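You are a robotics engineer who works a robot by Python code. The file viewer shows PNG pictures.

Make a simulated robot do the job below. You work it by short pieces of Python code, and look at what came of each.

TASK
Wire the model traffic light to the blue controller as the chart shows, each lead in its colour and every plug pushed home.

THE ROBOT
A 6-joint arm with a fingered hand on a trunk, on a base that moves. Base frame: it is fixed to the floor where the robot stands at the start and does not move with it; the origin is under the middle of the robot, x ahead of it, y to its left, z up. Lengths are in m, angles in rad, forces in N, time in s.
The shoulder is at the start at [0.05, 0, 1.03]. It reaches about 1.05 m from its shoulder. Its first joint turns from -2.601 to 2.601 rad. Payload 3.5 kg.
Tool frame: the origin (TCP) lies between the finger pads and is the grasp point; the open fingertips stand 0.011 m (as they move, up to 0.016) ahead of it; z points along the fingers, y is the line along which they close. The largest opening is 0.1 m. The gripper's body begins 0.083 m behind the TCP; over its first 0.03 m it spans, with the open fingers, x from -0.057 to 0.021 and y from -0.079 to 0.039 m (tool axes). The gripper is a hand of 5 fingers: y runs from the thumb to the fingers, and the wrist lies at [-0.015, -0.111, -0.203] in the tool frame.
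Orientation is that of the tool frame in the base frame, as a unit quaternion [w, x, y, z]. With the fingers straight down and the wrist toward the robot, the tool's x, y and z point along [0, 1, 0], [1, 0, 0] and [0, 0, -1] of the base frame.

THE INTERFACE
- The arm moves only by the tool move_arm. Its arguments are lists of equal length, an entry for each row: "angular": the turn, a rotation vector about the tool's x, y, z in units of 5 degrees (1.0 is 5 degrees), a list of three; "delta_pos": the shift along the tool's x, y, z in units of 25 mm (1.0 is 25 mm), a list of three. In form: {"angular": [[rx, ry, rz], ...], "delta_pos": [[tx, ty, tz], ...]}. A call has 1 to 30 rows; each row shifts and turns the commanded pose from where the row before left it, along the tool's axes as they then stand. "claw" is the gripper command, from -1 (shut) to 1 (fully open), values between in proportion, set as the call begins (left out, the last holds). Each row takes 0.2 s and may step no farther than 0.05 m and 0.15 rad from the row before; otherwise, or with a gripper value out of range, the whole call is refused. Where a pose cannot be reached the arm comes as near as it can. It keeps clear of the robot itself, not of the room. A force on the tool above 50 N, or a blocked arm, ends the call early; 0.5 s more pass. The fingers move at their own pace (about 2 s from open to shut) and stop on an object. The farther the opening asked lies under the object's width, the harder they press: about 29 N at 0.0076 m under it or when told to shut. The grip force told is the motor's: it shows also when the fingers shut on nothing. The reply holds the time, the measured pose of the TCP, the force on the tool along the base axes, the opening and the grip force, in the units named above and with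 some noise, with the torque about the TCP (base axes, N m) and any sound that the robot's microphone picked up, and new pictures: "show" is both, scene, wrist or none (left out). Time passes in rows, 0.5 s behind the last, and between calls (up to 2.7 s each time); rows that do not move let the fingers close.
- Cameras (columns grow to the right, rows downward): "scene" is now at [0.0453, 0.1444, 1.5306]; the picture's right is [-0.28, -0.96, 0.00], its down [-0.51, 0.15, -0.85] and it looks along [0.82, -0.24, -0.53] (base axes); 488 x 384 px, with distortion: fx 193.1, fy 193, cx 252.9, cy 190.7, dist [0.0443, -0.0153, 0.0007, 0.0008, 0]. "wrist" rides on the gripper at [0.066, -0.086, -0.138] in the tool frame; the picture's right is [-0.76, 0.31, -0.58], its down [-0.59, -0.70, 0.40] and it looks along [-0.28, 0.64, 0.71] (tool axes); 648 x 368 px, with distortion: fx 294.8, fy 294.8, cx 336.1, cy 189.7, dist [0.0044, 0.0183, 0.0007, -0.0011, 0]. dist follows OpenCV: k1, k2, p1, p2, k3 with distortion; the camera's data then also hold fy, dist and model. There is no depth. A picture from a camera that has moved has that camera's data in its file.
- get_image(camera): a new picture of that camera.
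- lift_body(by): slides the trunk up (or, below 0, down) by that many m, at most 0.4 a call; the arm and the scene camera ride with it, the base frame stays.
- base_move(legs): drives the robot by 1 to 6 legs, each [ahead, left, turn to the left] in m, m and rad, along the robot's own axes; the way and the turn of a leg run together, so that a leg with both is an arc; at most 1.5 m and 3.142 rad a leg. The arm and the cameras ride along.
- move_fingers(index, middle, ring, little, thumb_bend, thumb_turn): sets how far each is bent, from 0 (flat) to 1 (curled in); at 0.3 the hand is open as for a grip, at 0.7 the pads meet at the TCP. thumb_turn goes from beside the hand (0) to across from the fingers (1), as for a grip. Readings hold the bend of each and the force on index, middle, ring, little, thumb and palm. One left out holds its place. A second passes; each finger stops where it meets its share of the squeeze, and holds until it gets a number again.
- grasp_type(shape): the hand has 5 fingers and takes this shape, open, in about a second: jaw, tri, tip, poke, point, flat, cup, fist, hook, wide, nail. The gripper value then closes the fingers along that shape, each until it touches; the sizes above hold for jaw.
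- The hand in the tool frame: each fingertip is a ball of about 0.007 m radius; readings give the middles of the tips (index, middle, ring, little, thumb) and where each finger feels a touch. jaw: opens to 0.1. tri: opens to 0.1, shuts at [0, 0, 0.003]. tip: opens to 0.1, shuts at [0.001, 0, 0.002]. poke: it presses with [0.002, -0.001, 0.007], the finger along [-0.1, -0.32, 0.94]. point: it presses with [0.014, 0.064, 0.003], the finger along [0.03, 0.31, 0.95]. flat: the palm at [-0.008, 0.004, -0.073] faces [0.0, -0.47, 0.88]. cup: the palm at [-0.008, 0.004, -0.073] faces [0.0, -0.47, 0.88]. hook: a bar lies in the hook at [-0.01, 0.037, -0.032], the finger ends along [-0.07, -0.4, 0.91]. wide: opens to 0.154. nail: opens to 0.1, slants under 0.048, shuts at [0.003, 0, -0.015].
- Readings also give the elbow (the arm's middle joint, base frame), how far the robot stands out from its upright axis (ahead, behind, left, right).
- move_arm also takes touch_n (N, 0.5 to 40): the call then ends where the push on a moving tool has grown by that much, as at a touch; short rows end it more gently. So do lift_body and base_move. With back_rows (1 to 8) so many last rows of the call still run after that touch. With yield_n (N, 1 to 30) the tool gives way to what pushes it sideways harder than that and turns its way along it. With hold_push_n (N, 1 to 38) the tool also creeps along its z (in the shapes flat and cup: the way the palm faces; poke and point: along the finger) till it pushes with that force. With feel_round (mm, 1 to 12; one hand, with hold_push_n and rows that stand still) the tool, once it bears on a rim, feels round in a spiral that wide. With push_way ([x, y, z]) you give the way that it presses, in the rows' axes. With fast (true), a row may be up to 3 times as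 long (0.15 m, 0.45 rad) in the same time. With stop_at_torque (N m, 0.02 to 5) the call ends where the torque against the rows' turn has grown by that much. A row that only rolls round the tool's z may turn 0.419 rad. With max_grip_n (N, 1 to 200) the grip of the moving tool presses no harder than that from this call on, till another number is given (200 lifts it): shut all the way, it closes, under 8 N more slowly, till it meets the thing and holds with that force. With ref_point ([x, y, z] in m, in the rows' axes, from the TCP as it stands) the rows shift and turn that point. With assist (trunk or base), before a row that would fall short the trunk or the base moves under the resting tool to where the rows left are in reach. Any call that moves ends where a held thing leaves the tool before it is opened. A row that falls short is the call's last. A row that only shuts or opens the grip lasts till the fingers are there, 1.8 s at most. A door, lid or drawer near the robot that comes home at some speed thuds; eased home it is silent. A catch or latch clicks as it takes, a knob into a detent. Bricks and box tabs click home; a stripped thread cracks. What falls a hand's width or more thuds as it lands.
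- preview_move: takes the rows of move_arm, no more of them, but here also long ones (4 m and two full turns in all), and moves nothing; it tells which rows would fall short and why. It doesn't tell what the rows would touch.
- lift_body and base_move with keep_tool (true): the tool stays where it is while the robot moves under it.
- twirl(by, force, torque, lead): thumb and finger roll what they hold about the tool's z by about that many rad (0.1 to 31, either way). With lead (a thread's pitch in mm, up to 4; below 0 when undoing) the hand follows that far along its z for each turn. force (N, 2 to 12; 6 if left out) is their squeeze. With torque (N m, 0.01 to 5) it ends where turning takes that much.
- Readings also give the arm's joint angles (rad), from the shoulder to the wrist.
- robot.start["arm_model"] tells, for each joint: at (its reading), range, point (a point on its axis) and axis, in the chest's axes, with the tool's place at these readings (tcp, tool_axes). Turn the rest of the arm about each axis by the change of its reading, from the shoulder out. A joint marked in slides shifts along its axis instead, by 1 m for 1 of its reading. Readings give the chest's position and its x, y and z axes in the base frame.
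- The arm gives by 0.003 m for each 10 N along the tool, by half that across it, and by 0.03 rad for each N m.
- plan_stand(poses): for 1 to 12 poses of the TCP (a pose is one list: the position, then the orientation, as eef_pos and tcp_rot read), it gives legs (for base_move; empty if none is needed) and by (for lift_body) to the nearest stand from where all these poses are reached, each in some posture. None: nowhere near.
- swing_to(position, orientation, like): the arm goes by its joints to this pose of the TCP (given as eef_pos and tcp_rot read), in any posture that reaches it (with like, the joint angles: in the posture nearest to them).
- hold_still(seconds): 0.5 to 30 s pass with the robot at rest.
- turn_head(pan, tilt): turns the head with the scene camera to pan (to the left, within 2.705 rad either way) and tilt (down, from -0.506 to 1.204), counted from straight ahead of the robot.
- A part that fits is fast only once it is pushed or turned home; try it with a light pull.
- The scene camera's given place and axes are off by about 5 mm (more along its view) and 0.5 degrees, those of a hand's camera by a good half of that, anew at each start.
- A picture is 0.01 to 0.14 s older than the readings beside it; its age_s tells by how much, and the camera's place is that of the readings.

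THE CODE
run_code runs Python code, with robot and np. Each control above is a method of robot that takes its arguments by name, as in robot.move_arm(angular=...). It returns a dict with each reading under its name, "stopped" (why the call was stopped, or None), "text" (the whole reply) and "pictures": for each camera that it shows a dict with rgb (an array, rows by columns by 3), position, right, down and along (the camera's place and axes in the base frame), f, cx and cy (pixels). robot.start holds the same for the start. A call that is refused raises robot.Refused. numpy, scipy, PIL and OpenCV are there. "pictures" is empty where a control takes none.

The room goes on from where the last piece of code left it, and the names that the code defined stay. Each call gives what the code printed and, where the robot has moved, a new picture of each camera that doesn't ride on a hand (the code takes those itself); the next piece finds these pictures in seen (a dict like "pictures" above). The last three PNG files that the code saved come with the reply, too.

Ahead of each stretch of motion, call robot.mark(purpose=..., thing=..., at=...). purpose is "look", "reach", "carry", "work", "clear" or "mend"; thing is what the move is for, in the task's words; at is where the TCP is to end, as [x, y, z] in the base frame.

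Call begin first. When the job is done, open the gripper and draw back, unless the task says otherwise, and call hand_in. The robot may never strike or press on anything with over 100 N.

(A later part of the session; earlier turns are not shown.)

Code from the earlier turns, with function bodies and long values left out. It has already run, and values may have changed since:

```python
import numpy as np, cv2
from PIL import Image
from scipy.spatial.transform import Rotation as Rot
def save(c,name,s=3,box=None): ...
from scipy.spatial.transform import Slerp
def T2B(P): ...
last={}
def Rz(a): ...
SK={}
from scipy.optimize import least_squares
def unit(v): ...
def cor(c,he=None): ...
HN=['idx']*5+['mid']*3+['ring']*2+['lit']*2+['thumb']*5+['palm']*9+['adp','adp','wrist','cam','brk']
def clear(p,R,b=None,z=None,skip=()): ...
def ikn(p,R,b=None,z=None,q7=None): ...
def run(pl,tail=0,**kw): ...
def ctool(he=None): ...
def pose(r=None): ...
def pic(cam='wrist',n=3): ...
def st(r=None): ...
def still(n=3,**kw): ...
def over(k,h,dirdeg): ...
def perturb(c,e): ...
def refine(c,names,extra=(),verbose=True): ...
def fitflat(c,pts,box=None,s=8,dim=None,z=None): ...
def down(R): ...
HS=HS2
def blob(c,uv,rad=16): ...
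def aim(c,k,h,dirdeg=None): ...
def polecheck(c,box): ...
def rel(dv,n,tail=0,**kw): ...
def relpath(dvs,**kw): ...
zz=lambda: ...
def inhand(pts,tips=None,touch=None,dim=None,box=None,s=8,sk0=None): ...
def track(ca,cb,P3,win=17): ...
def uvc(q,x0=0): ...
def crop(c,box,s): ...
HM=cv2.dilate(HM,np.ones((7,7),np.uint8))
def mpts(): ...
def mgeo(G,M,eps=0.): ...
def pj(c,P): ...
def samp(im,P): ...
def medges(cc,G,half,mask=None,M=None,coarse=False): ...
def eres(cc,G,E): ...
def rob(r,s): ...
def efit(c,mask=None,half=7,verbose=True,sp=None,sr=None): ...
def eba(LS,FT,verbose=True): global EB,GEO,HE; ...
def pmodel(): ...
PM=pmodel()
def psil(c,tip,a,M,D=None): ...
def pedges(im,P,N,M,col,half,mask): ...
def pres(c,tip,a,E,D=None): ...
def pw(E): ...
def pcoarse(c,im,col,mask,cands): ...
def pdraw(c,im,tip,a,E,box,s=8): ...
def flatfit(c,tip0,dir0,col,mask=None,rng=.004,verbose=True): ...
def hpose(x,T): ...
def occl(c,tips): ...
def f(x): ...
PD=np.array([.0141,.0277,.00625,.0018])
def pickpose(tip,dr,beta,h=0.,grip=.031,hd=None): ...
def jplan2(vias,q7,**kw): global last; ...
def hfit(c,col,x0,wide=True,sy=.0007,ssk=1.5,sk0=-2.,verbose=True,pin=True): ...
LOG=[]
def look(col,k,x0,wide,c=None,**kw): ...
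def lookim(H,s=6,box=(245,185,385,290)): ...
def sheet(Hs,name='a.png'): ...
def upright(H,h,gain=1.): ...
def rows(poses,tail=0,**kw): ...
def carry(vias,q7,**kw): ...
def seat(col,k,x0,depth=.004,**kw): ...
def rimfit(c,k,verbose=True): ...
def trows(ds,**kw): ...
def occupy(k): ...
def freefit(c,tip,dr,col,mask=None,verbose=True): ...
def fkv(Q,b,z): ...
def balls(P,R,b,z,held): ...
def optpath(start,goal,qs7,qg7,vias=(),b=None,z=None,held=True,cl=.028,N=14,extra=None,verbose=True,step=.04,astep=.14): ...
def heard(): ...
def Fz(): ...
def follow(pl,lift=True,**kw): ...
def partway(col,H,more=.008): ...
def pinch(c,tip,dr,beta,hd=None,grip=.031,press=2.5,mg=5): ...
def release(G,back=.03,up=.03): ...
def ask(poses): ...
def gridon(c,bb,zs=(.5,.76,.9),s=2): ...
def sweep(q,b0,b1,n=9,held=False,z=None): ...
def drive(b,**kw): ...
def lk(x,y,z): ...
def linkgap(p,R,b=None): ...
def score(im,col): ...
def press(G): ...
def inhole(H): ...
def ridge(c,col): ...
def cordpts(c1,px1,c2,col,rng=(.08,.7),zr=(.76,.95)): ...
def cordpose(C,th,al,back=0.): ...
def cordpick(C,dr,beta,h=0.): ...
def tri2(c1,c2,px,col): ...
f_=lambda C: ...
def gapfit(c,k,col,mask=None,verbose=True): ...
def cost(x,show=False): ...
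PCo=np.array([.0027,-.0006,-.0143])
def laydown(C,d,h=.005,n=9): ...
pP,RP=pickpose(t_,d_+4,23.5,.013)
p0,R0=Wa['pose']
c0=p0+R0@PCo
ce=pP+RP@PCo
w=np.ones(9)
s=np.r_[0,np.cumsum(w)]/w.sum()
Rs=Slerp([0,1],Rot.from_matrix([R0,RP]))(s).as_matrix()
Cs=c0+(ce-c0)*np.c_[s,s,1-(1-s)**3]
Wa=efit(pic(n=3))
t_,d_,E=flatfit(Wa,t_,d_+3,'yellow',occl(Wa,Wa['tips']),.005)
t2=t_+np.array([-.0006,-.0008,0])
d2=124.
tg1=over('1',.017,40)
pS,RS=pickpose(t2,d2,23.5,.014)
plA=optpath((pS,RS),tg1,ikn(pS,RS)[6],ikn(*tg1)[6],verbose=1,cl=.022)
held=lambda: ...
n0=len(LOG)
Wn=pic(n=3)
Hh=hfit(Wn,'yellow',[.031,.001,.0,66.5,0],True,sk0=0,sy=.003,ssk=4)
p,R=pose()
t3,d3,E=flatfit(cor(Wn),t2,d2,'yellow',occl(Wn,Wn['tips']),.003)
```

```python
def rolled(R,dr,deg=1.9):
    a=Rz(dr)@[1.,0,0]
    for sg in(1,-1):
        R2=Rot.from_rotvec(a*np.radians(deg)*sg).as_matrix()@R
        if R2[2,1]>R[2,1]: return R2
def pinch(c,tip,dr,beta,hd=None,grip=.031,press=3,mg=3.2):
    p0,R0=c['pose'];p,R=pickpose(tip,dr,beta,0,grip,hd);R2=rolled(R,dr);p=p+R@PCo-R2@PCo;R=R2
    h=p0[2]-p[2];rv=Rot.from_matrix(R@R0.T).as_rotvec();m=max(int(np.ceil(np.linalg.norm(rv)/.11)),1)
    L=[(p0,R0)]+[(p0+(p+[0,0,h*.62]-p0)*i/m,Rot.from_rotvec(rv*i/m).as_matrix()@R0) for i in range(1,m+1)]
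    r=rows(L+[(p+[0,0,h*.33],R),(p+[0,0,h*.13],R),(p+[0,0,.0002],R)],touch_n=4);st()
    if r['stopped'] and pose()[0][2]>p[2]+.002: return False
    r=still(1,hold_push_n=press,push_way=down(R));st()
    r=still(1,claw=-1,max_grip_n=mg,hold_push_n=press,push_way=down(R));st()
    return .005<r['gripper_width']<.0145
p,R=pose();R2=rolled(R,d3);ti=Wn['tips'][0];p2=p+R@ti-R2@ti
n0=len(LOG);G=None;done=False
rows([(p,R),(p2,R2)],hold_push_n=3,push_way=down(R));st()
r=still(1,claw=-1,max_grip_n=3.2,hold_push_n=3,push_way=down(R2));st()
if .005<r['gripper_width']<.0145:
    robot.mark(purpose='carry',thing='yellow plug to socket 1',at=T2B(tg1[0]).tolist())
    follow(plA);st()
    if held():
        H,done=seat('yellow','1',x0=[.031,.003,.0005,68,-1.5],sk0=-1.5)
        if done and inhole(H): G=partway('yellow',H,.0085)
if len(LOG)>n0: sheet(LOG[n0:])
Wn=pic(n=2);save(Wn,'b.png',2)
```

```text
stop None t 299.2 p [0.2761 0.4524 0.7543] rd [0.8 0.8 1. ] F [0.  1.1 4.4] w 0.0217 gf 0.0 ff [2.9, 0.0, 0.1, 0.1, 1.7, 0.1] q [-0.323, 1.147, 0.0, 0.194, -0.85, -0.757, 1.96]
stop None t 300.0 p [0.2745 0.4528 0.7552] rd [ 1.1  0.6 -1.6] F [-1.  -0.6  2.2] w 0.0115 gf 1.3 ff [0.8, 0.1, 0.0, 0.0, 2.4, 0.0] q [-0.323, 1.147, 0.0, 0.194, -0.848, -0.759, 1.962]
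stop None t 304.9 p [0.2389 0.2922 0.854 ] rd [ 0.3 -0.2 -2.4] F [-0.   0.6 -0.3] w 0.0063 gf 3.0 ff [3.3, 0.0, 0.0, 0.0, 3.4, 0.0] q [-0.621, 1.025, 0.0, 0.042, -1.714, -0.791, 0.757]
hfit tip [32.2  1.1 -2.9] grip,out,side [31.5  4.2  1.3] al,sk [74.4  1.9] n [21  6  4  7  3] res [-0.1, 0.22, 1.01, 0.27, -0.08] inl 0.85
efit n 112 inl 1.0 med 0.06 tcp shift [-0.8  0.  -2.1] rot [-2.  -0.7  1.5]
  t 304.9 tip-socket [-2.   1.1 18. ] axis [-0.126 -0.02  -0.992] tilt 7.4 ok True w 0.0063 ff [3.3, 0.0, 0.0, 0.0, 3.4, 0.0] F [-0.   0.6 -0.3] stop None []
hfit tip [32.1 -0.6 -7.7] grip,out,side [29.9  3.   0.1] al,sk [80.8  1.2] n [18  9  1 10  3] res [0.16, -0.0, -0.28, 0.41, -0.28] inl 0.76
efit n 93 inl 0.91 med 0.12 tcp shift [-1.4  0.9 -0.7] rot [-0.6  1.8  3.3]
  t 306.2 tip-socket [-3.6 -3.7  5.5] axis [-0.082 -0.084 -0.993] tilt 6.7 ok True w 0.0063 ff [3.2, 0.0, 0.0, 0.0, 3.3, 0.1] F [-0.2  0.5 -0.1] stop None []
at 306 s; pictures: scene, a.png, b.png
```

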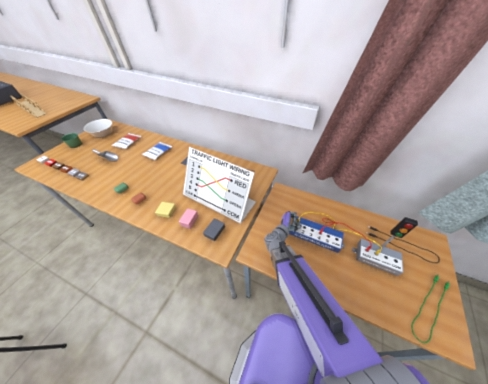

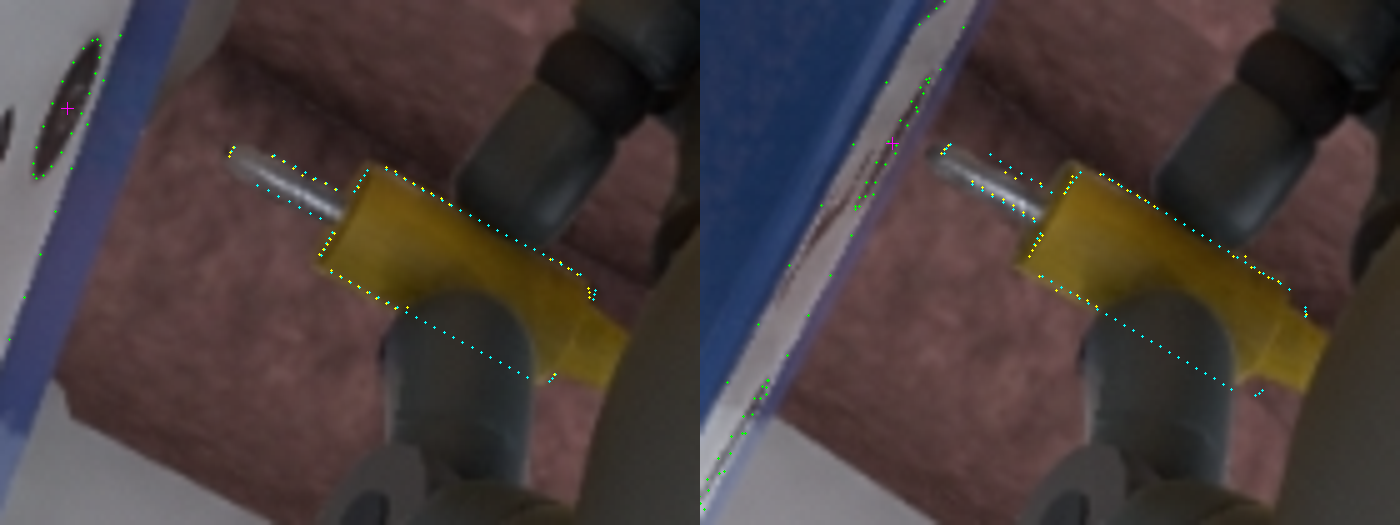

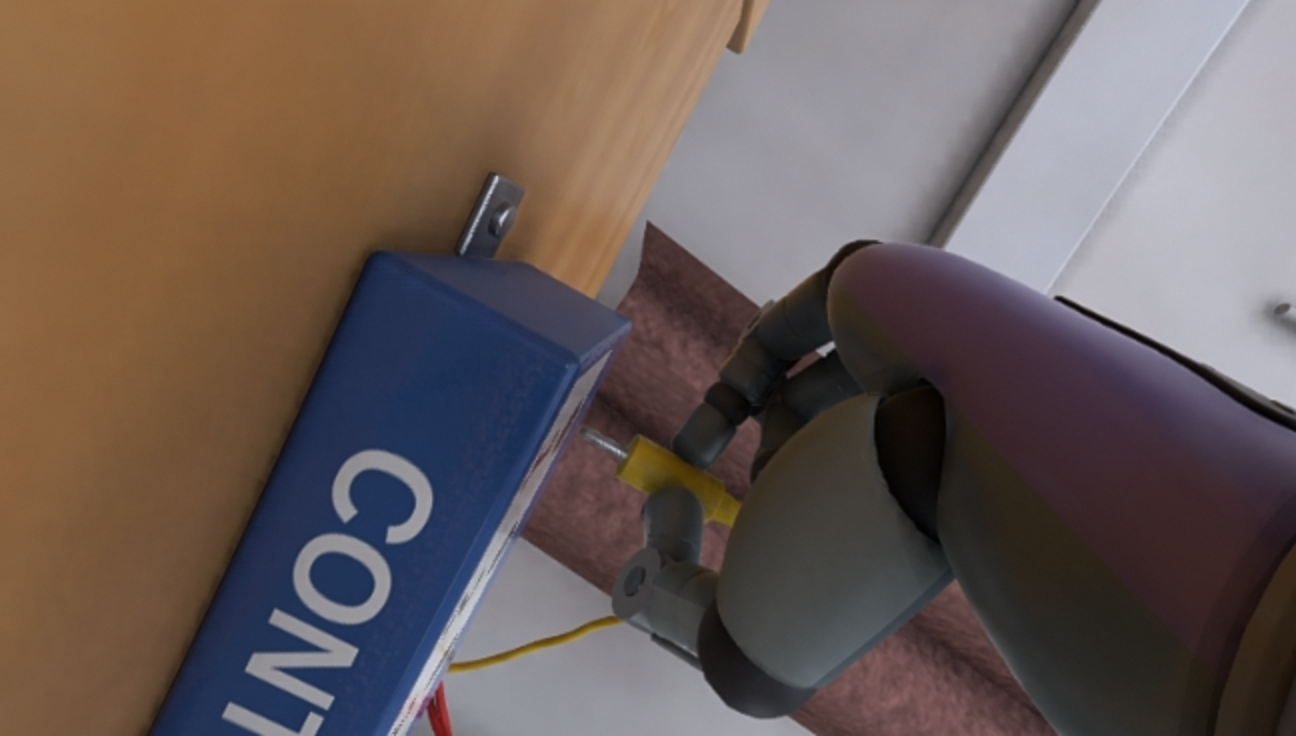

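```python
def chan(im,col):
    r,g_,b=[im[...,i].astype(float) for i in range(3)]
    return {'yellow':g_-b,'green':g_-r,'red':r-g_}[col]
def cedges(im,P,N,M,col,half,mask):
    ok=(M[:,0]<3)&(P[:,0]>8)&(P[:,0]<640)&(P[:,1]>8)&(P[:,1]<360);ok[ok]&=mask[P[ok,1].round().astype(int),P[ok,0].round().astype(int)]==0
    P,N,M=P[ok],N[ok],M[ok];ts=np.arange(-half-2,half+2.01,.125);pr=samp(chan(im,col),P[:,None]+ts[None,:,None]*N[:,None])
    gr=pr[:,:-16]-pr[:,16:];tt=ts[8:-8];i=gr.argmax(1);r_=np.arange(len(i));good=(i>0)&(i<len(tt)-1)&(gr[r_,i]>10)
    return M[good],(P+N*tt[i][:,None])[good],N[good]
def hfit2(c,col,x0,sy=.0007,ssk=1.5,sk0=-1.5):
    ct=ctool();T=np.array(c['tips']);im=c['rgb'];mask=occl(c,T);x=np.array(x0,float)
    for hf,s_ in((3,.9),(1.75,.5),(1.25,.4)):
        E=cedges(im,*psil(ct,*hpose(x,T),PM),PM,col,hf,mask)
        x=least_squares(lambda x:np.r_[rob(pres(ct,*hpose(x,T),E),s_)/pw(E),(x[2]-.0002-.3*(x[1]-.002))/sy,(x[4]-sk0)/ssk],x,x_scale=[.001,.001,.001,1,1],max_nfev=10).x
    tip,a=hpose(x,T);r_=pres(ct,tip,a,E);n_=np.bincount(E[0][:,0].astype(int),minlength=5)
    print('hfit2 tip',(tip*1000).round(1),(x[:3]*1000).round(1),x[3:].round(1),n_,[round(float(np.median(r_[E[0][:,0]==k])),2) if n_[k] else None for k in range(5)],np.mean(abs(r_)<.5).round(2))
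    return dict(x=x,tip=tip,a=a,E=E,n=n_,inl=np.mean(abs(r_)<.5),im=im)
ims=[]
for c in (LOG[-2]['c'],LOG[-1]['c'],Wn):
    Hh=hfit2(c,'yellow',LOG[-2]['x']);im=np.clip(c['rgb'].astype(float)*1.7,0,255).astype(np.uint8)
    ims.append(pdraw(ctool(),im,Hh['tip'],Hh['a'],Hh['E'],(275,195,375,275),10))
Image.fromarray(np.hstack([ims[0],ims[2]])).save('a.png')
for H_ in LOG[-6:-3]: hfit2(H_['c'],'yellow',H_['x']);print('   old',(H_['tip']*1000).round(1),H_['x'][3:].round(1))
```

```text
hfit2 tip [32.3 -0.  -4.3] [30.6  6.   2. ] [80.4 -1.5] [22 10  3  0  0] [-0.0, 0.07, 0.29, None, None] 0.89
hfit2 tip [31.2  2.3 -1. ] [31.1  6.2  2. ] [74.3  2.9] [23 10  3  0  0] [-0.14, 0.1, 0.62, None, None] 0.86
hfit2 tip [31.2  2.5 -0.5] [31.4  6.2  2. ] [73.3  3.3] [22 10  3  0  0] [-0.15, 0.12, 0.51, None, None] 0.89
hfit2 tip [30.4 -0.   0.3] [30.4  5.5  1.6] [70.7 -1.1] [22 10  6  0  0] [0.0, 0.0, 0.28, None, None] 0.92
   old [31.2 -1.  -0.8] [70.7 -1.1]
hfit2 tip [30.4  0.   0.4] [30.4  5.6  1.6] [70.7 -1. ] [22 10  6  0  0] [-0.01, -0.0, 0.28, None, None] 0.89
   old [31.1 -0.8 -0.6] [70.7 -1. ]
hfit2 tip [29.5 -0.   1.1] [30.2  5.3  1.8] [68.6 -0.9] [22 10  6  0  0] [-0.01, 0.01, 0.11, None, None] 0.97
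   old [30.2 -0.7  0.3] [68.7 -1. ]
at 306 s; pictures: a.png
```

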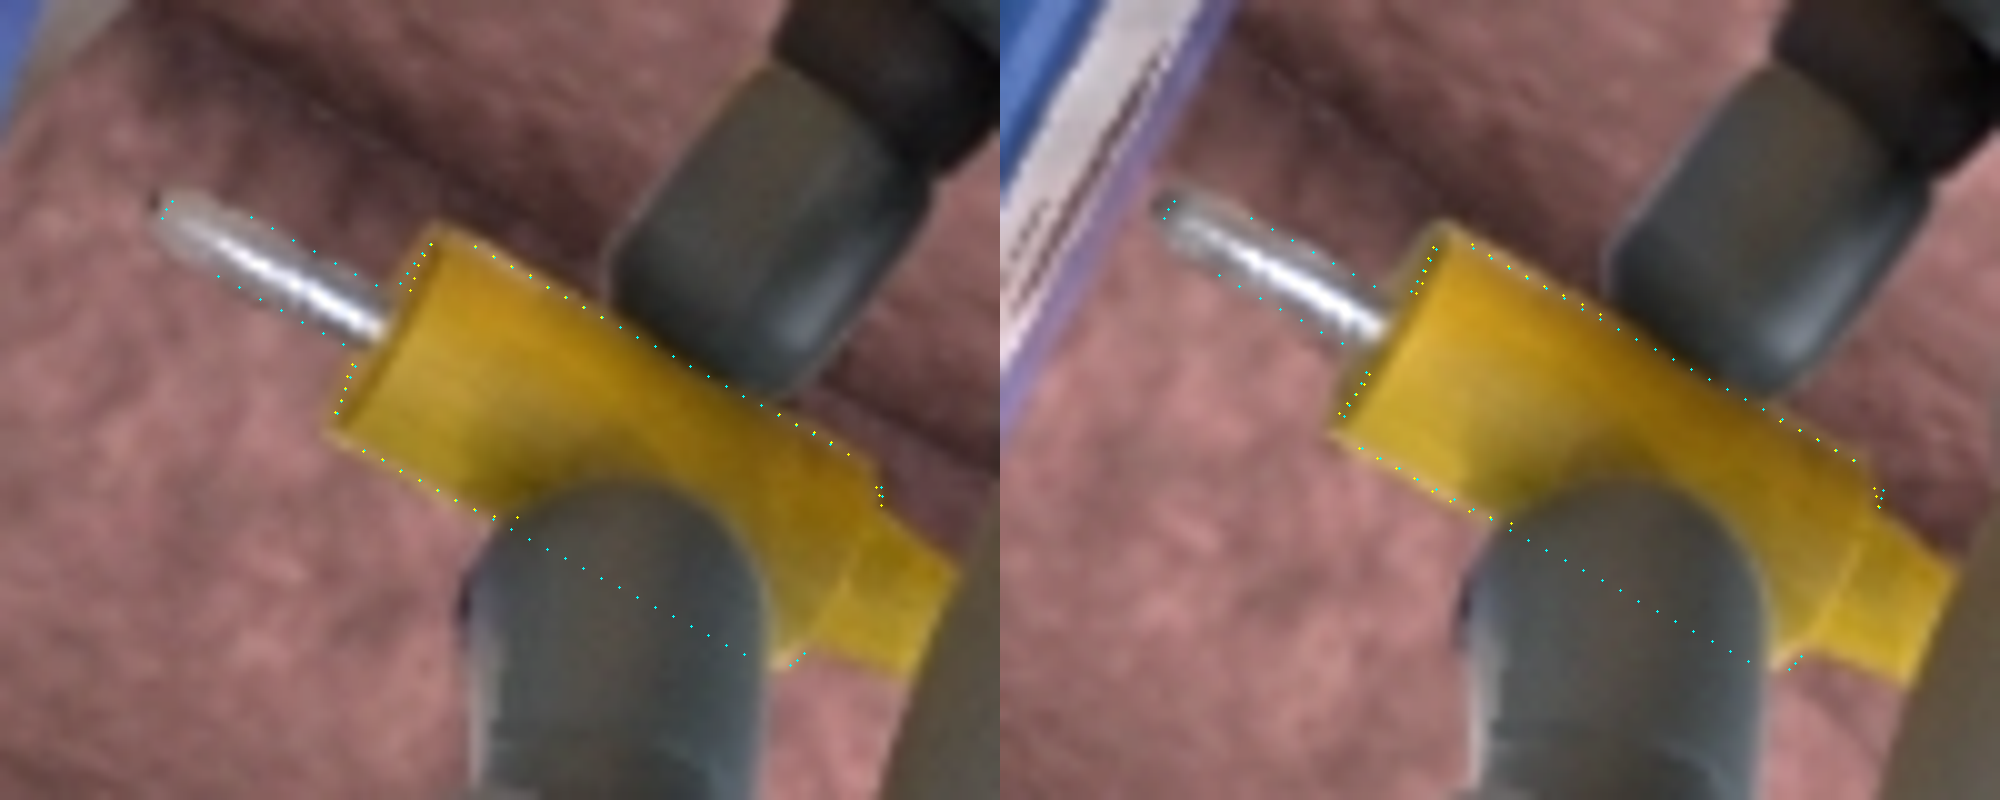

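```python
for c in (LOG[-6]['c'],LOG[-5]['c'],LOG[-2]['c'],LOG[-1]['c'],Wn): print(c['tips'][[0,4]].round(4).tolist())
avg=dict(Wn);avg['rgb']=((2*Wn['rgb'].astype(float)+LOG[-1]['c']['rgb'])/3).round().astype(np.uint8);avg['tips']=(Wn['tips']+LOG[-2]['c']['tips'])/2
def rims(Hh,im,box,s):
    ct=ctool();o=crop(dict(rgb=im),box,s);a=Hh['a'];v=ct['position']-Hh['tip'];v=unit(v-a*(v@a));n_=np.cross(a,v)
    for s_,full in((PD[0],1),(PD[0]+PD[1],0)):
        t=np.linspace(-np.pi,np.pi,37) if full else np.linspace(-np.pi/2,np.pi/2,15)
        for q in pj(ct,Hh['tip']-s_*a+PD[2]*(np.cos(t)[:,None]*v+np.sin(t)[:,None]*n_)): cv2.circle(o,tuple(((q-box[:2]+.5)*s).astype(int)),1,(0,255,255),-1)
    for q in psil(ct,Hh['tip'],a,PM[PM[:,0]>2])[0]: cv2.circle(o,tuple(((q-box[:2]+.5)*s).astype(int)),1,(0,255,255),-1)
    return o
im=np.clip(avg['rgb'].astype(float)*1.7,0,255).astype(np.uint8);ims=[]
for sk in(-4,-1.5,1,3.5):
    Hh=hfit2(avg,'yellow',[.031,.005,.001,77,sk],ssk=.05,sk0=sk,sy=.0003);ims.append(rims(Hh,im,(285,205,370,270),11))
Image.fromarray(np.vstack([np.hstack(ims[:2]),np.hstack(ims[2:])])).save('a.png')
```

```text
[[0.004, 0.0102, -0.0149], [0.0031, -0.0123, -0.015]]
[[0.004, 0.0102, -0.0149], [0.0031, -0.0123, -0.015]]
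[[0.0036, 0.0097, -0.0152], [0.0025, -0.0123, -0.0155]]
[[0.0036, 0.0097, -0.0152], [0.0025, -0.0123, -0.0155]]
[[0.0036, 0.0097, -0.0152], [0.0025, -0.0123, -0.0155]]
hfit2 tip [31.9 -1.6 -7.1] [29.3  5.8  1.8] [85.2 -4. ] [21 10  4  0  0] [0.01, 0.11, 1.15, None, None] 0.69
hfit2 tip [31.9 -0.6 -5.5] [30.   5.4  1.5] [81.3 -1.5] [21 10  4  0  0] [0.01, 0.07, 1.42, None, None] 0.71
hfit2 tip [31.7  0.8 -3.3] [30.6  5.5  1.5] [77.4  1. ] [22 10  4  0  0] [-0.02, 0.12, 1.11, None, None] 0.81
hfit2 tip [31.5  1.9 -1.5] [31.4  5.1  1.3] [73.5  3.5] [22 10  3  0  0] [-0.09, 0.08, 0.87, None, None] 0.91
at 306 s; pictures: a.png
```

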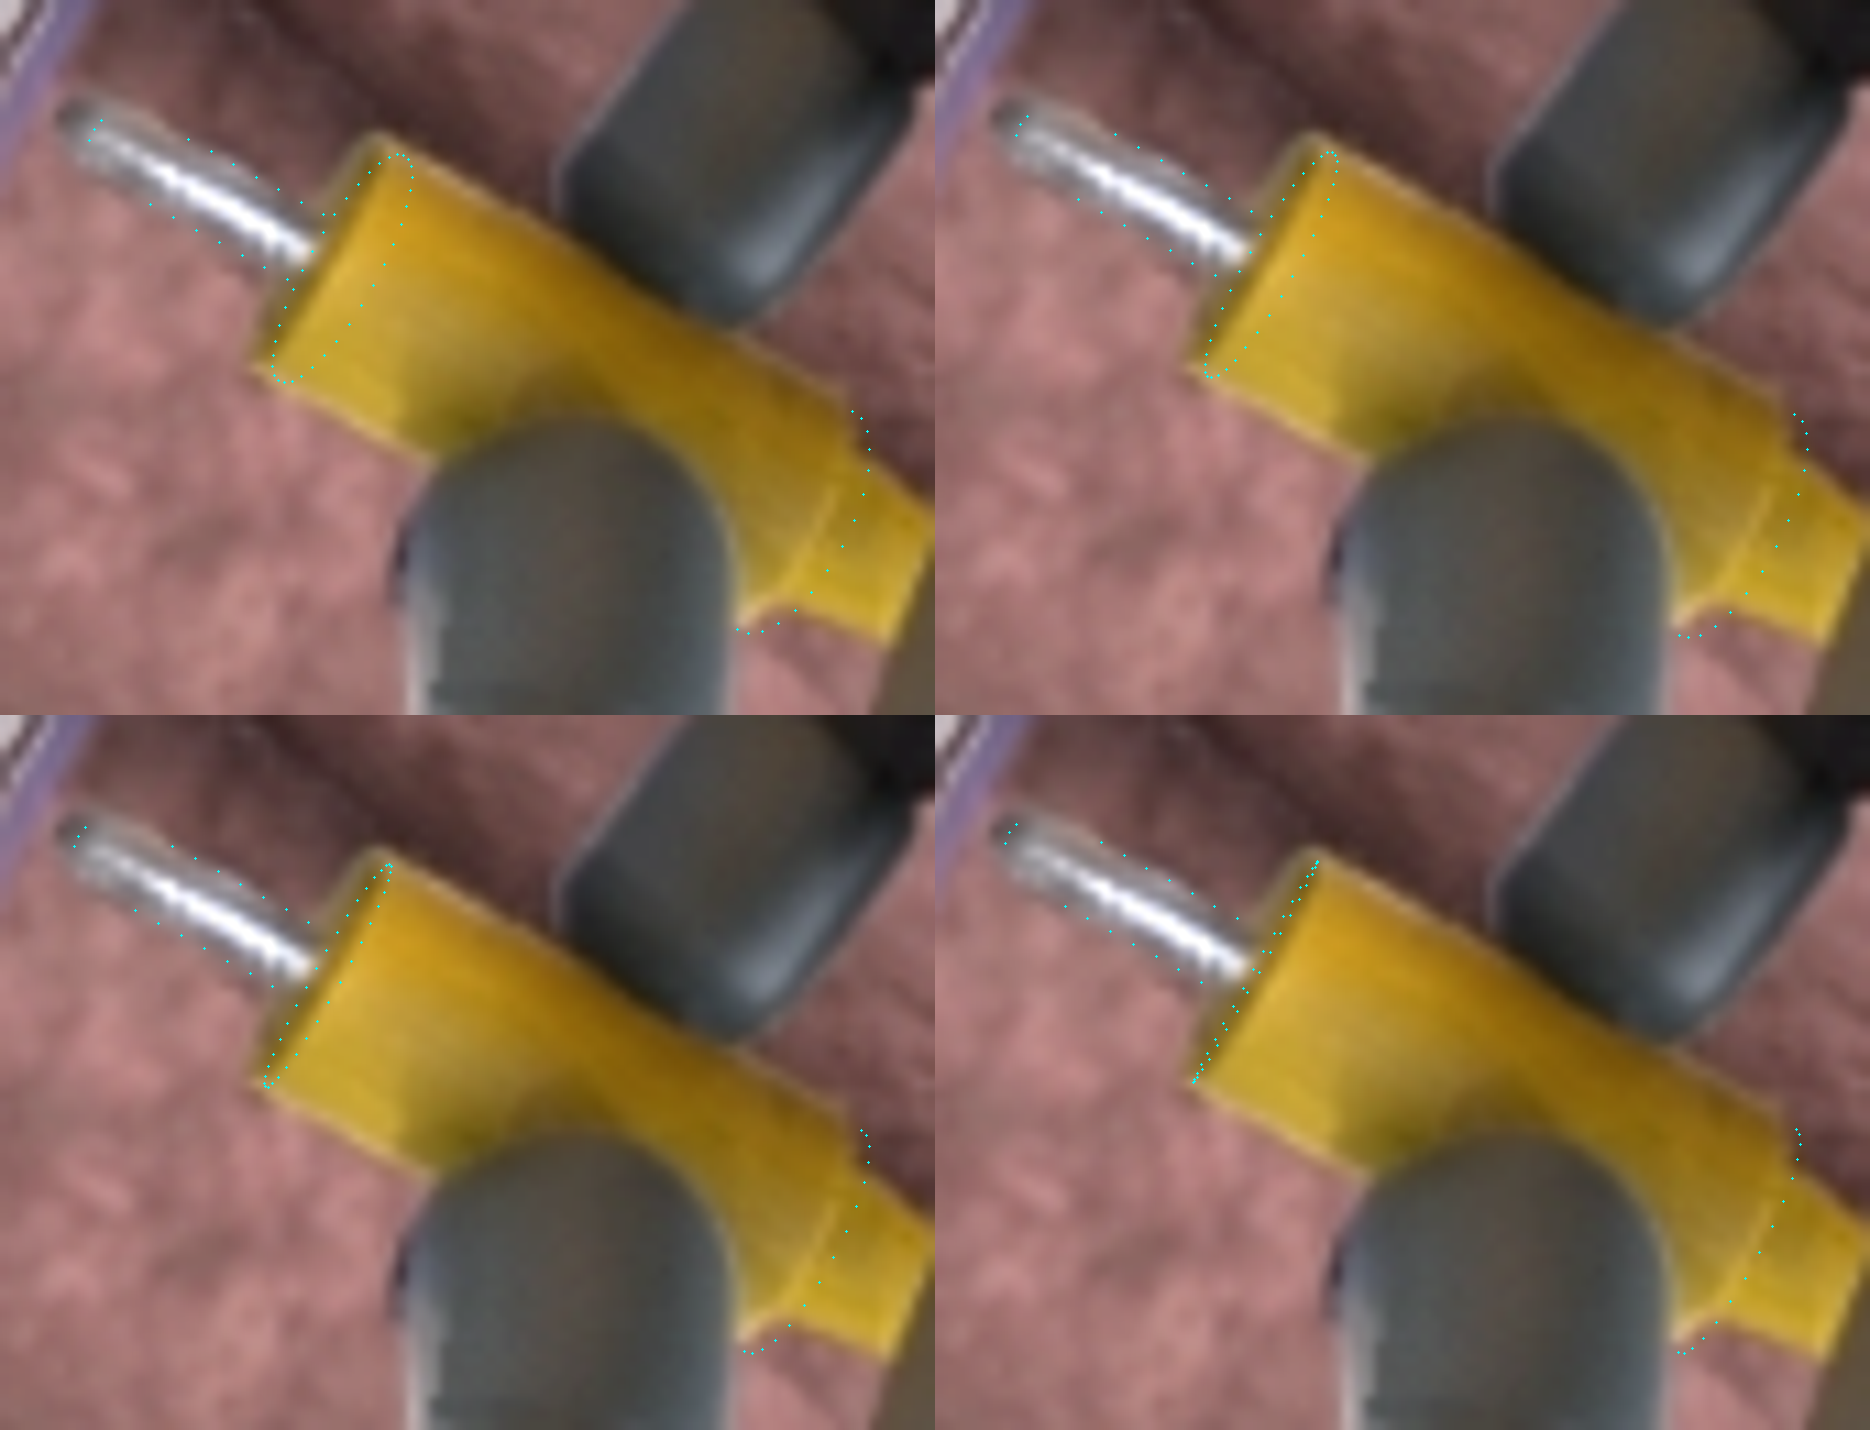

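```python
cv=lambda x,y:np.array([285+x/11-.5,205+y/11-.5]);ct=ctool();T=avg['tips']
def feats(x):
    tip,a=hpose(x,T);v=ct['position']-tip;v=unit(v-a*(v@a));n_=np.cross(a,v);B=tip-PD[0]*a;Tp=B-PD[1]*a;r=PD[2]
    return pj(ct,[tip,B+r*n_,B-r*n_,B+r*v,B-r*v,Tp+r*n_,Tp-r*n_,Tp+r*v])
print(feats(np.array([.031,.005,.001,77,0])).round(1))
Image.fromarray(crop(dict(rgb=im),(285,205,370,270),18)).save('a.png')
Image.fromarray(crop(dict(rgb=np.clip(LOG[-5]['c']['rgb']*1.3,0,255).astype(np.uint8)),(285,205,370,270),18)).save('b.png')
```

```text
[[290.4 216.5]
 [318.9 218.5]
 [307.9 239.1]
 [314.6 229.3]
 [312.3 228.1]
 [362.3 242. ]
 [352.1 262.4]
 [360.1 253.6]]
at 306 s; pictures: a.png, b.png
```

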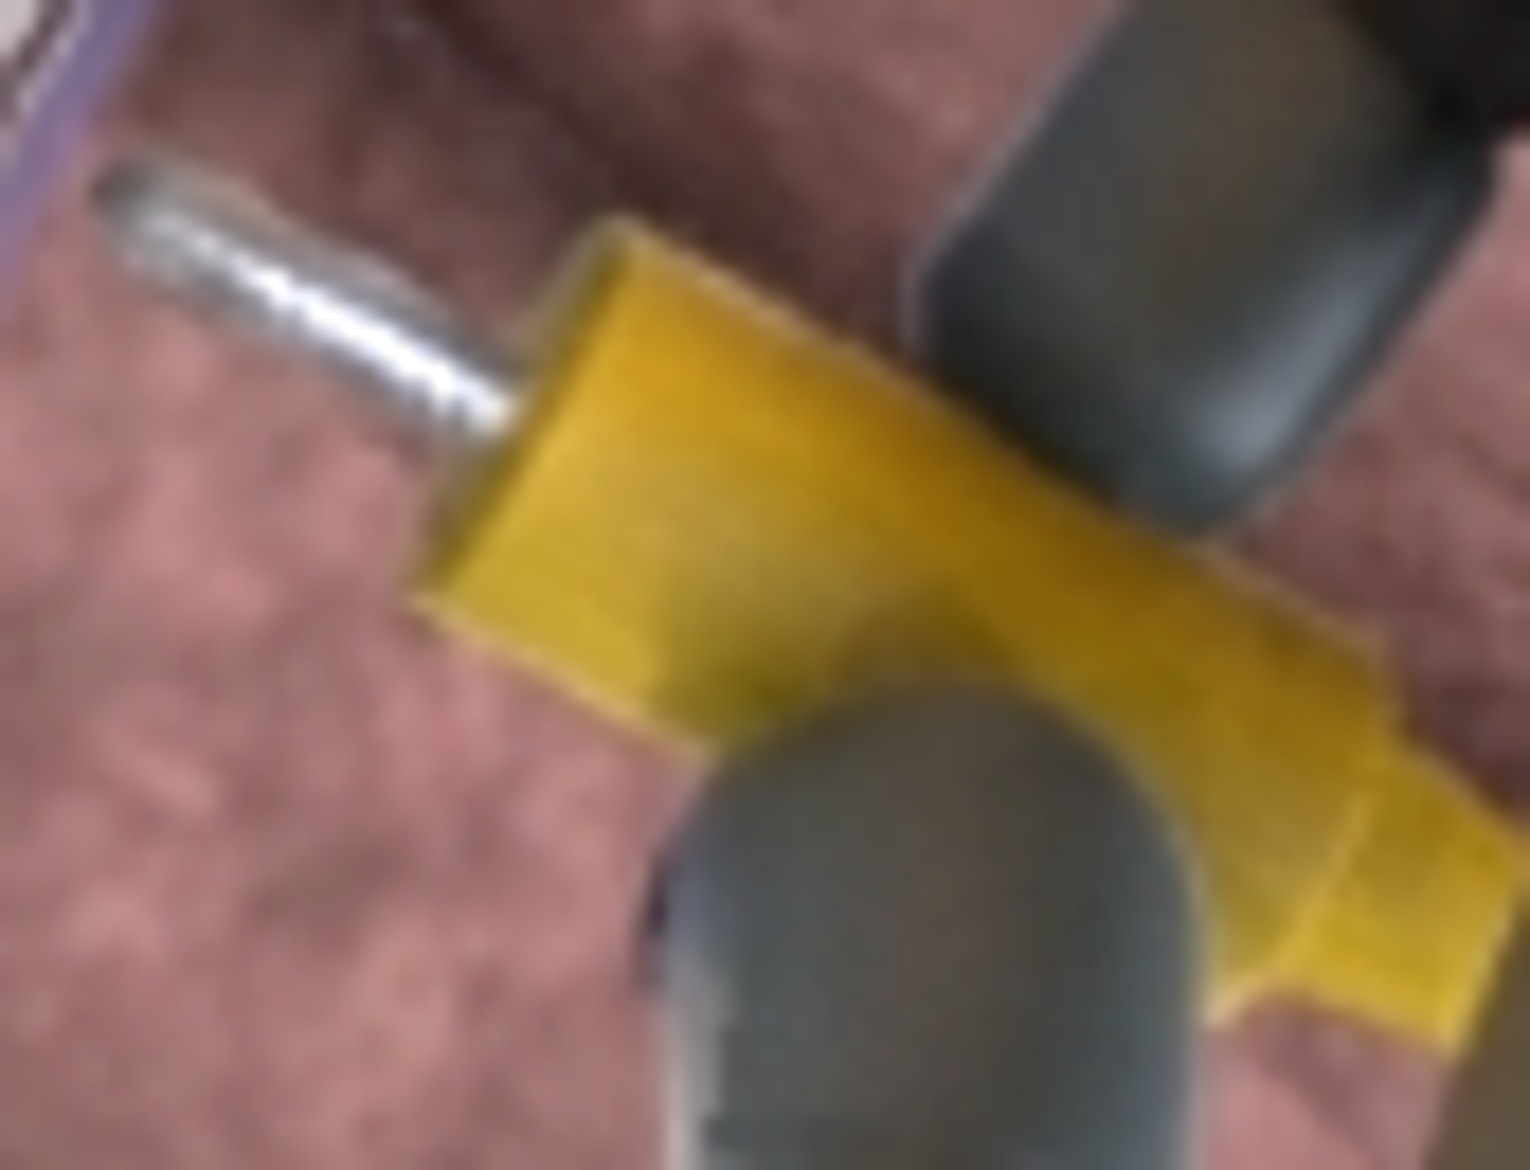

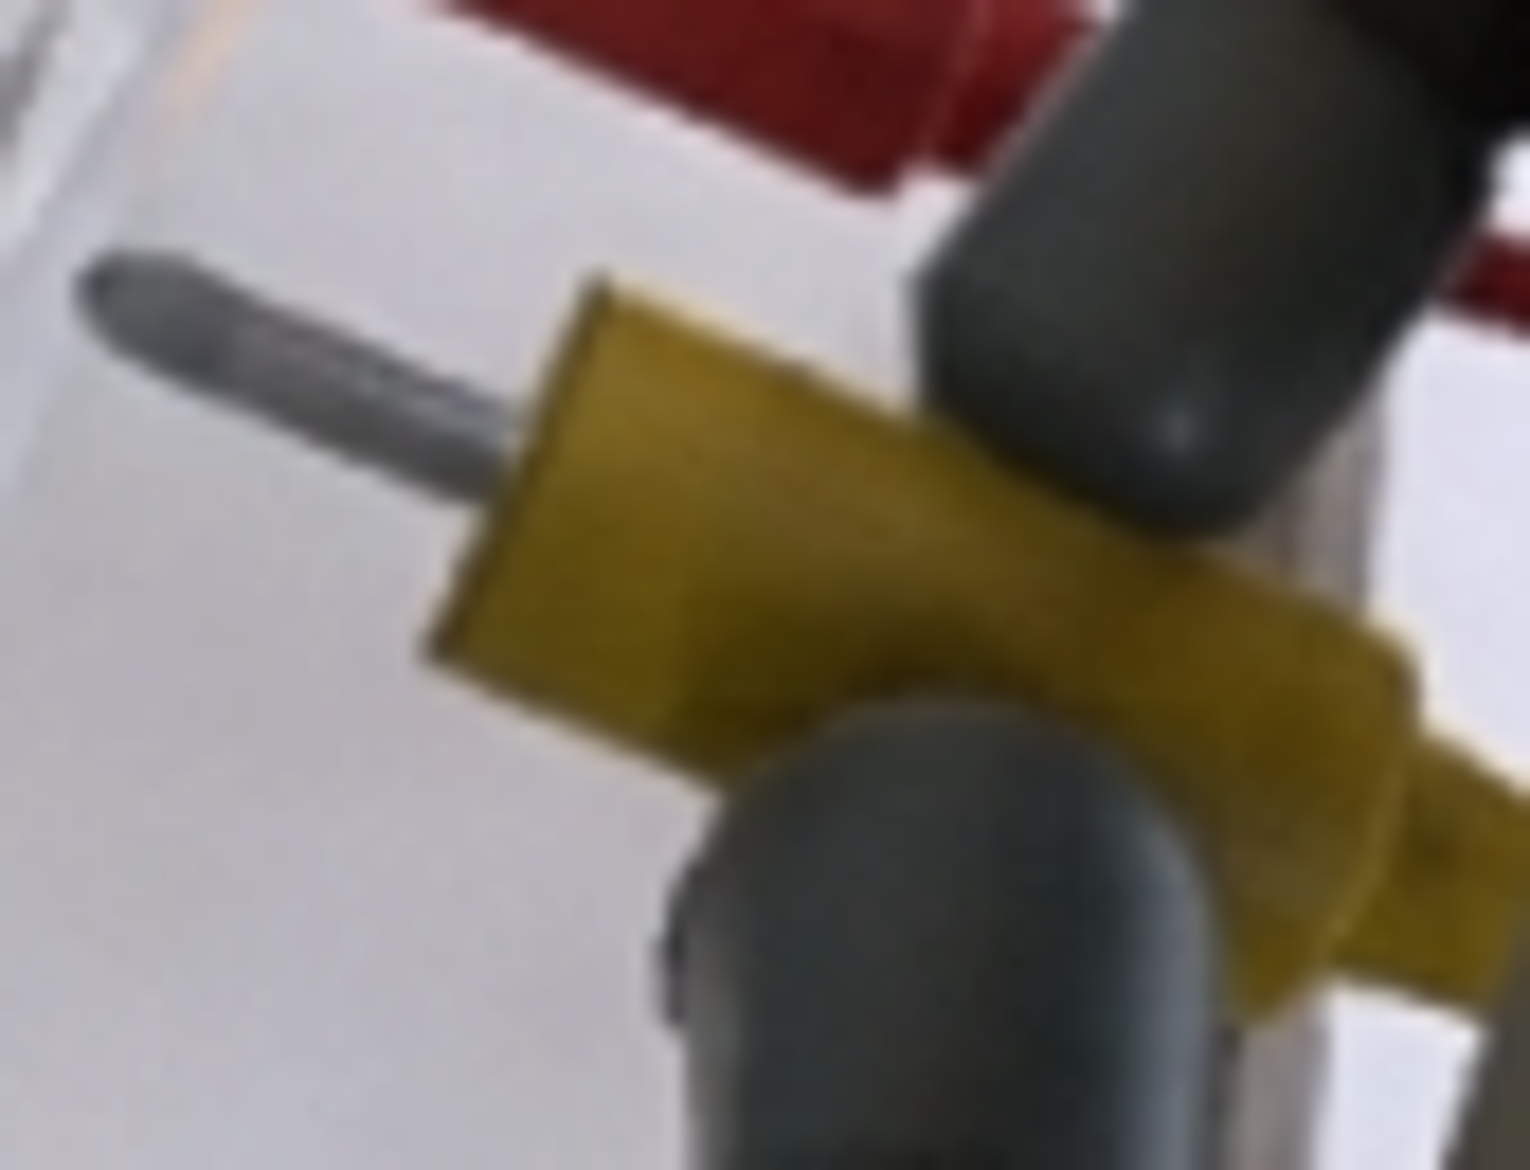

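```python
cv=lambda x,y:np.array([285+x/18-.5,205+y/18-.5])
def mfit(pts,x0):
    O_=np.array([cv(*p_) for p_ in pts])
    s=least_squares(lambda x:np.r_[((feats(x)-O_)/np.array([.4,.4,.4,.3,.3,.5,.5,.5])[:,None]).ravel(),(x[2]-.0002-.3*(x[1]-.002))/.0005,(x[4]+1)/2.5],x0,x_scale=[.001,.001,.001,1,1]);x=s.x
    print((hpose(x,T)[0]*1000).round(1),(x[:3]*1000).round(1),x[3:].round(1),(feats(x)-O_).round(1).tolist());return x
T=LOG[-5]['c']['tips'];xo=mfit([(75,282),(598,280),(425,658),(522,473),(508,466),(1400,645),(1260,1022),(1372,860)],LOG[-5]['x']);print('old',LOG[-5]['tip'],LOG[-5]['x'])
T=avg['tips'];xn=mfit([(95,183),(622,222),(415,600),(540,420),(497,396),(1375,650),(1213,1025),(1345,870)],np.array([.031,.005,.001,77,0]))
def mkH(c,x,k):
    tip,a=hpose(x,c['tips']);H=dict(x=x,tip=tip,a=a,im=c['rgb'],E=None);m=HM.copy();q=(pj(ct,[tip,tip-.014*a,tip-.04*a])*8).astype(int)
    cv2.line(m,tuple(q[0]),tuple(q[1]),1,12,8,3);cv2.line(m,tuple(q[1]+(q[2]-q[1])//5),tuple(q[2]),1,32,8,3)
    d=efit(c,m);p,R=d['pose'];H.update(c=d,p=p,R=R,T=p+R@tip,A=R@a,k=k);H['off']=H['T']-SK[k];H['tilt']=np.degrees(np.arccos(-H['A'][2]));print((H['off']*1000).round(1),H['A'].round(3),H['tilt'],(ct['position']*0+p+R@ct['position']-SK[k]).round(3));return H
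H=mkH(Wn,xn,'1');H1=mkH(dict(Wn,pose=Wn['pose']),xn,'1') if False else None
d=H['c'];o=crop(Wn,(200,110,340,300),7)
for q in d['E'][1]: cv2.circle(o,tuple(((q-[200,110]+.5)*7).astype(int)),1,(0,255,0),-1)
for k_ in('1','2'): cv2.drawMarker(o,tuple(((pj(d,[SK[k_]])[0]-[200,110]+.5)*7).astype(int)),(255,0,255),0,14)
Image.fromarray(o).save('a.png');print(LOG[-1]['p'],H['p'],pose()[0],LOG[-2]['p'],upright(LOG[-2],.004)[0])
```

```text
[31.  -0.7 -0.5] [30.6  5.   1.1] [71.6 -1.5] [[0.6, -0.1], [-0.1, 0.0], [0.0, 0.1], [-0.1, 0.0], [-0.3, -0.0], [0.6, 0.0], [-0.4, 0.2], [0.1, -0.4]]
old [ 0.0311 -0.0008 -0.0006] [ 0.0308  0.0045  0.0008 70.7206 -0.955 ]
[33.  -0.1 -4.5] [31.5  4.5  1.3] [78.2 -0.1] [[0.4, 0.0], [-0.4, 0.2], [-0.1, -0.3], [-0.0, 0.1], [-0.2, 0.0], [0.9, 0.3], [-0.5, -0.2], [0.4, -0.2]]
efit n 94 inl 0.9 med 0.11 tcp shift [-1.4  0.9 -0.7] rot [-0.6  1.9  3.3]
[-1.7 -1.6  3.8] [-0.033 -0.073 -0.997] 4.595709442425298 [-0.053 -0.153  0.01 ]
[0.2353 0.291  0.8395] [0.2353 0.2911 0.8395] [0.2367 0.2902 0.8402] [0.2381 0.2922 0.8519] [0.2363 0.2905 0.8394]
at 306 s; pictures: a.png
```

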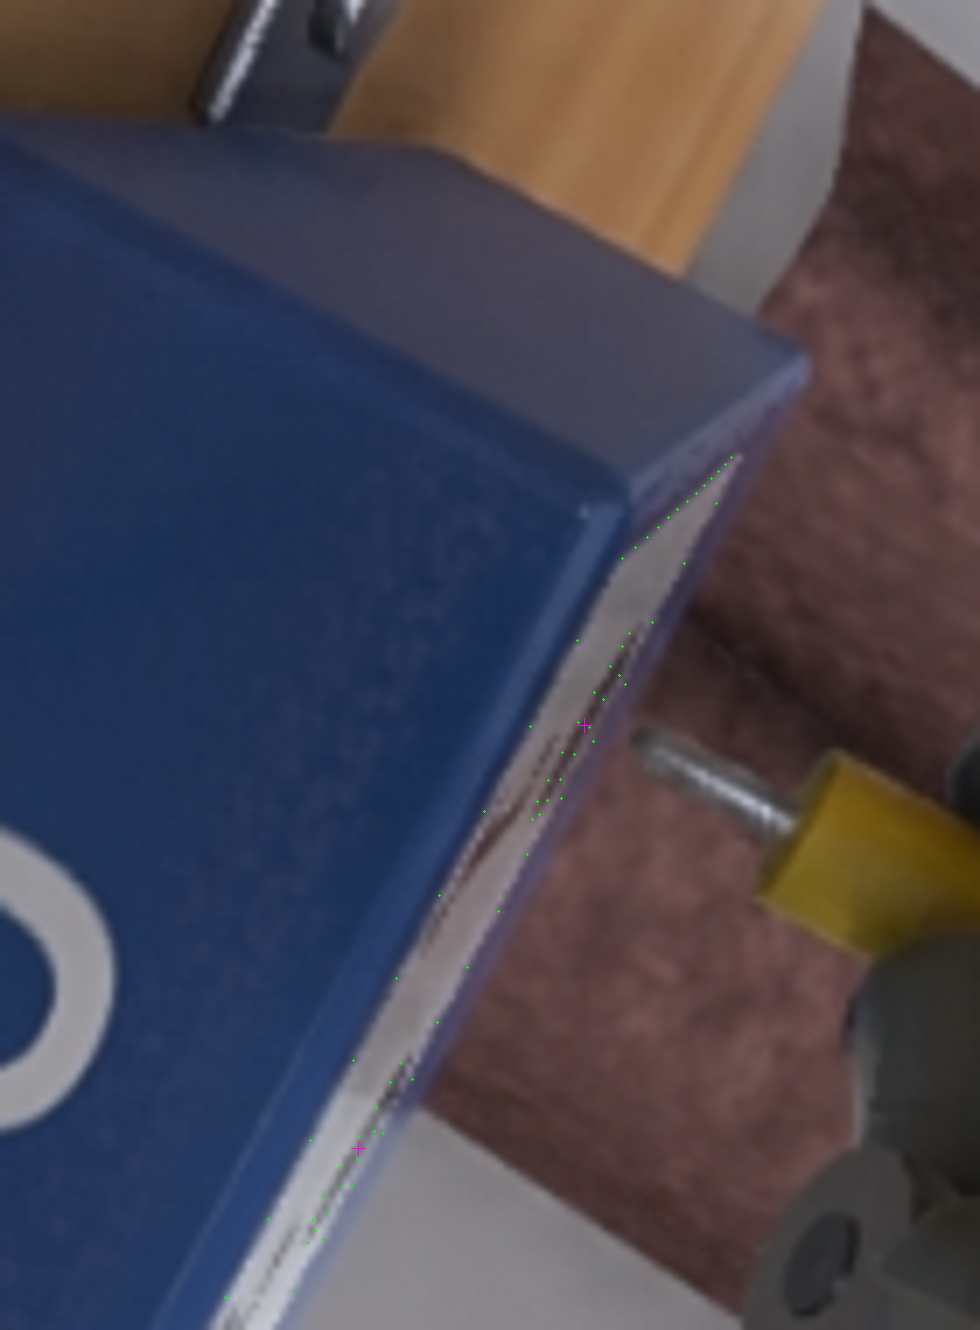

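```python
for gain in(0,.5,1):
    p,R=upright(H,-.014,gain);print(gain,(R@H['a']).round(3),clear(p,R)[:3],ikn(p,R).round(2),(p+R@ct['position']).round(3))
print([(n_,h_.round(3).tolist()) for n_,h_ in zip(HN,HS) if n_ in('cam','adp','wrist')])
print('tool z heading',H['R'][:,2].round(2),'y',H['R'][:,1].round(2))
```

```text
0 [-0.033 -0.073 -0.997] [(0.009, 'ctrl', 'idx'), (0.02, 'table', 'cam'), (0.087, 'arch4', 'thumb')] [-0.64  0.96  0.    0.07 -1.78 -0.86  0.74] [0.176 0.132 0.797]
0.5 [-0.016 -0.037 -0.999] [(0.009, 'ctrl', 'thumb'), (0.013, 'table', 'cam'), (0.088, 'arch4', 'thumb')] [-0.65  0.95  0.    0.07 -1.83 -0.9   0.77] [0.176 0.131 0.791]
1 [-0. -0. -1.] [(0.006, 'table', 'cam'), (0.007, 'ctrl', 'thumb'), (0.089, 'arch4', 'thumb')] [-0.66  0.93  0.    0.08 -1.87 -0.93  0.81] [0.176 0.132 0.785]
[('adp', [-0.015, -0.055, -0.13, 0.035]), ('adp', [-0.015, -0.08, -0.16, 0.04]), ('wrist', [-0.015, -0.111, -0.203, 0.054]), ('cam', [0.069, -0.092, -0.145, 0.018])]
tool z heading [ 0.75  0.61 -0.27] y [-0.64  0.77 -0.03]
at 306 s; pictures: none, as the robot has not moved
```

```python
p,R=upright(H,0,.5);h=H['off'][2];zs=np.r_[h-.0008,np.arange(h-.0018,-.004,-.001),-.004]
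rows([(H['p'],H['R'])]+[(p+[0,0,z_],R) for z_ in zs],touch_n=2);st()
Wb=pic(n=1);H2=mkH(Wb,xn,'1');print(rimfit(Wb,'1'),Wb['pose'][0],p+[0,0,-.004])
Image.fromarray(np.hstack([crop(dict(rgb=np.clip(c['rgb']*1.6,0,255).astype(np.uint8)),(260,170,380,290),7) for c in(Wn,Wb)])).save('a.png')
```

```text
stop stopped in row 9: the force on the tool changed by as much as was aske t 308.6 p [0.2373 0.2907 0.8339] rd [ 0.9  0.2 -2.2] F [ 0.1  0.1 -0.5] w 0.006 gf 3.1 ff [3.4, 0.1, 0.1, 0.0, 3.5, 0.0] q [-0.648, 0.963, 0.0, 0.066, -1.822, -0.897, 0.761]
    ["stopped in row 9: the force on the tool changed by as much as was asked; the commanded pose now lies on the row's line, as far along as the tool got"]
efit n 24 inl 0.75 med 0.26 tcp shift [-1.8  0.7 -0.9] rot [3.  4.7 3.1]
[-1.2  0.1 -3.1] [-0.023 -0.029 -0.999] 2.1468737377485123 [-0.053 -0.152 -0.004]
edge offsets mm [0.5 0.4 1.2 1.3 1.2 1.2 1.1 1.  1.6 1.2 1.2 1.1 1.2 1.2 1.1 1.1 1.1 1.2 1.2]
0.001165662660672178 [0.2373 0.2907 0.8339] [0.2365 0.2916 0.8321]
at 309 s; pictures: scene, a.png
```

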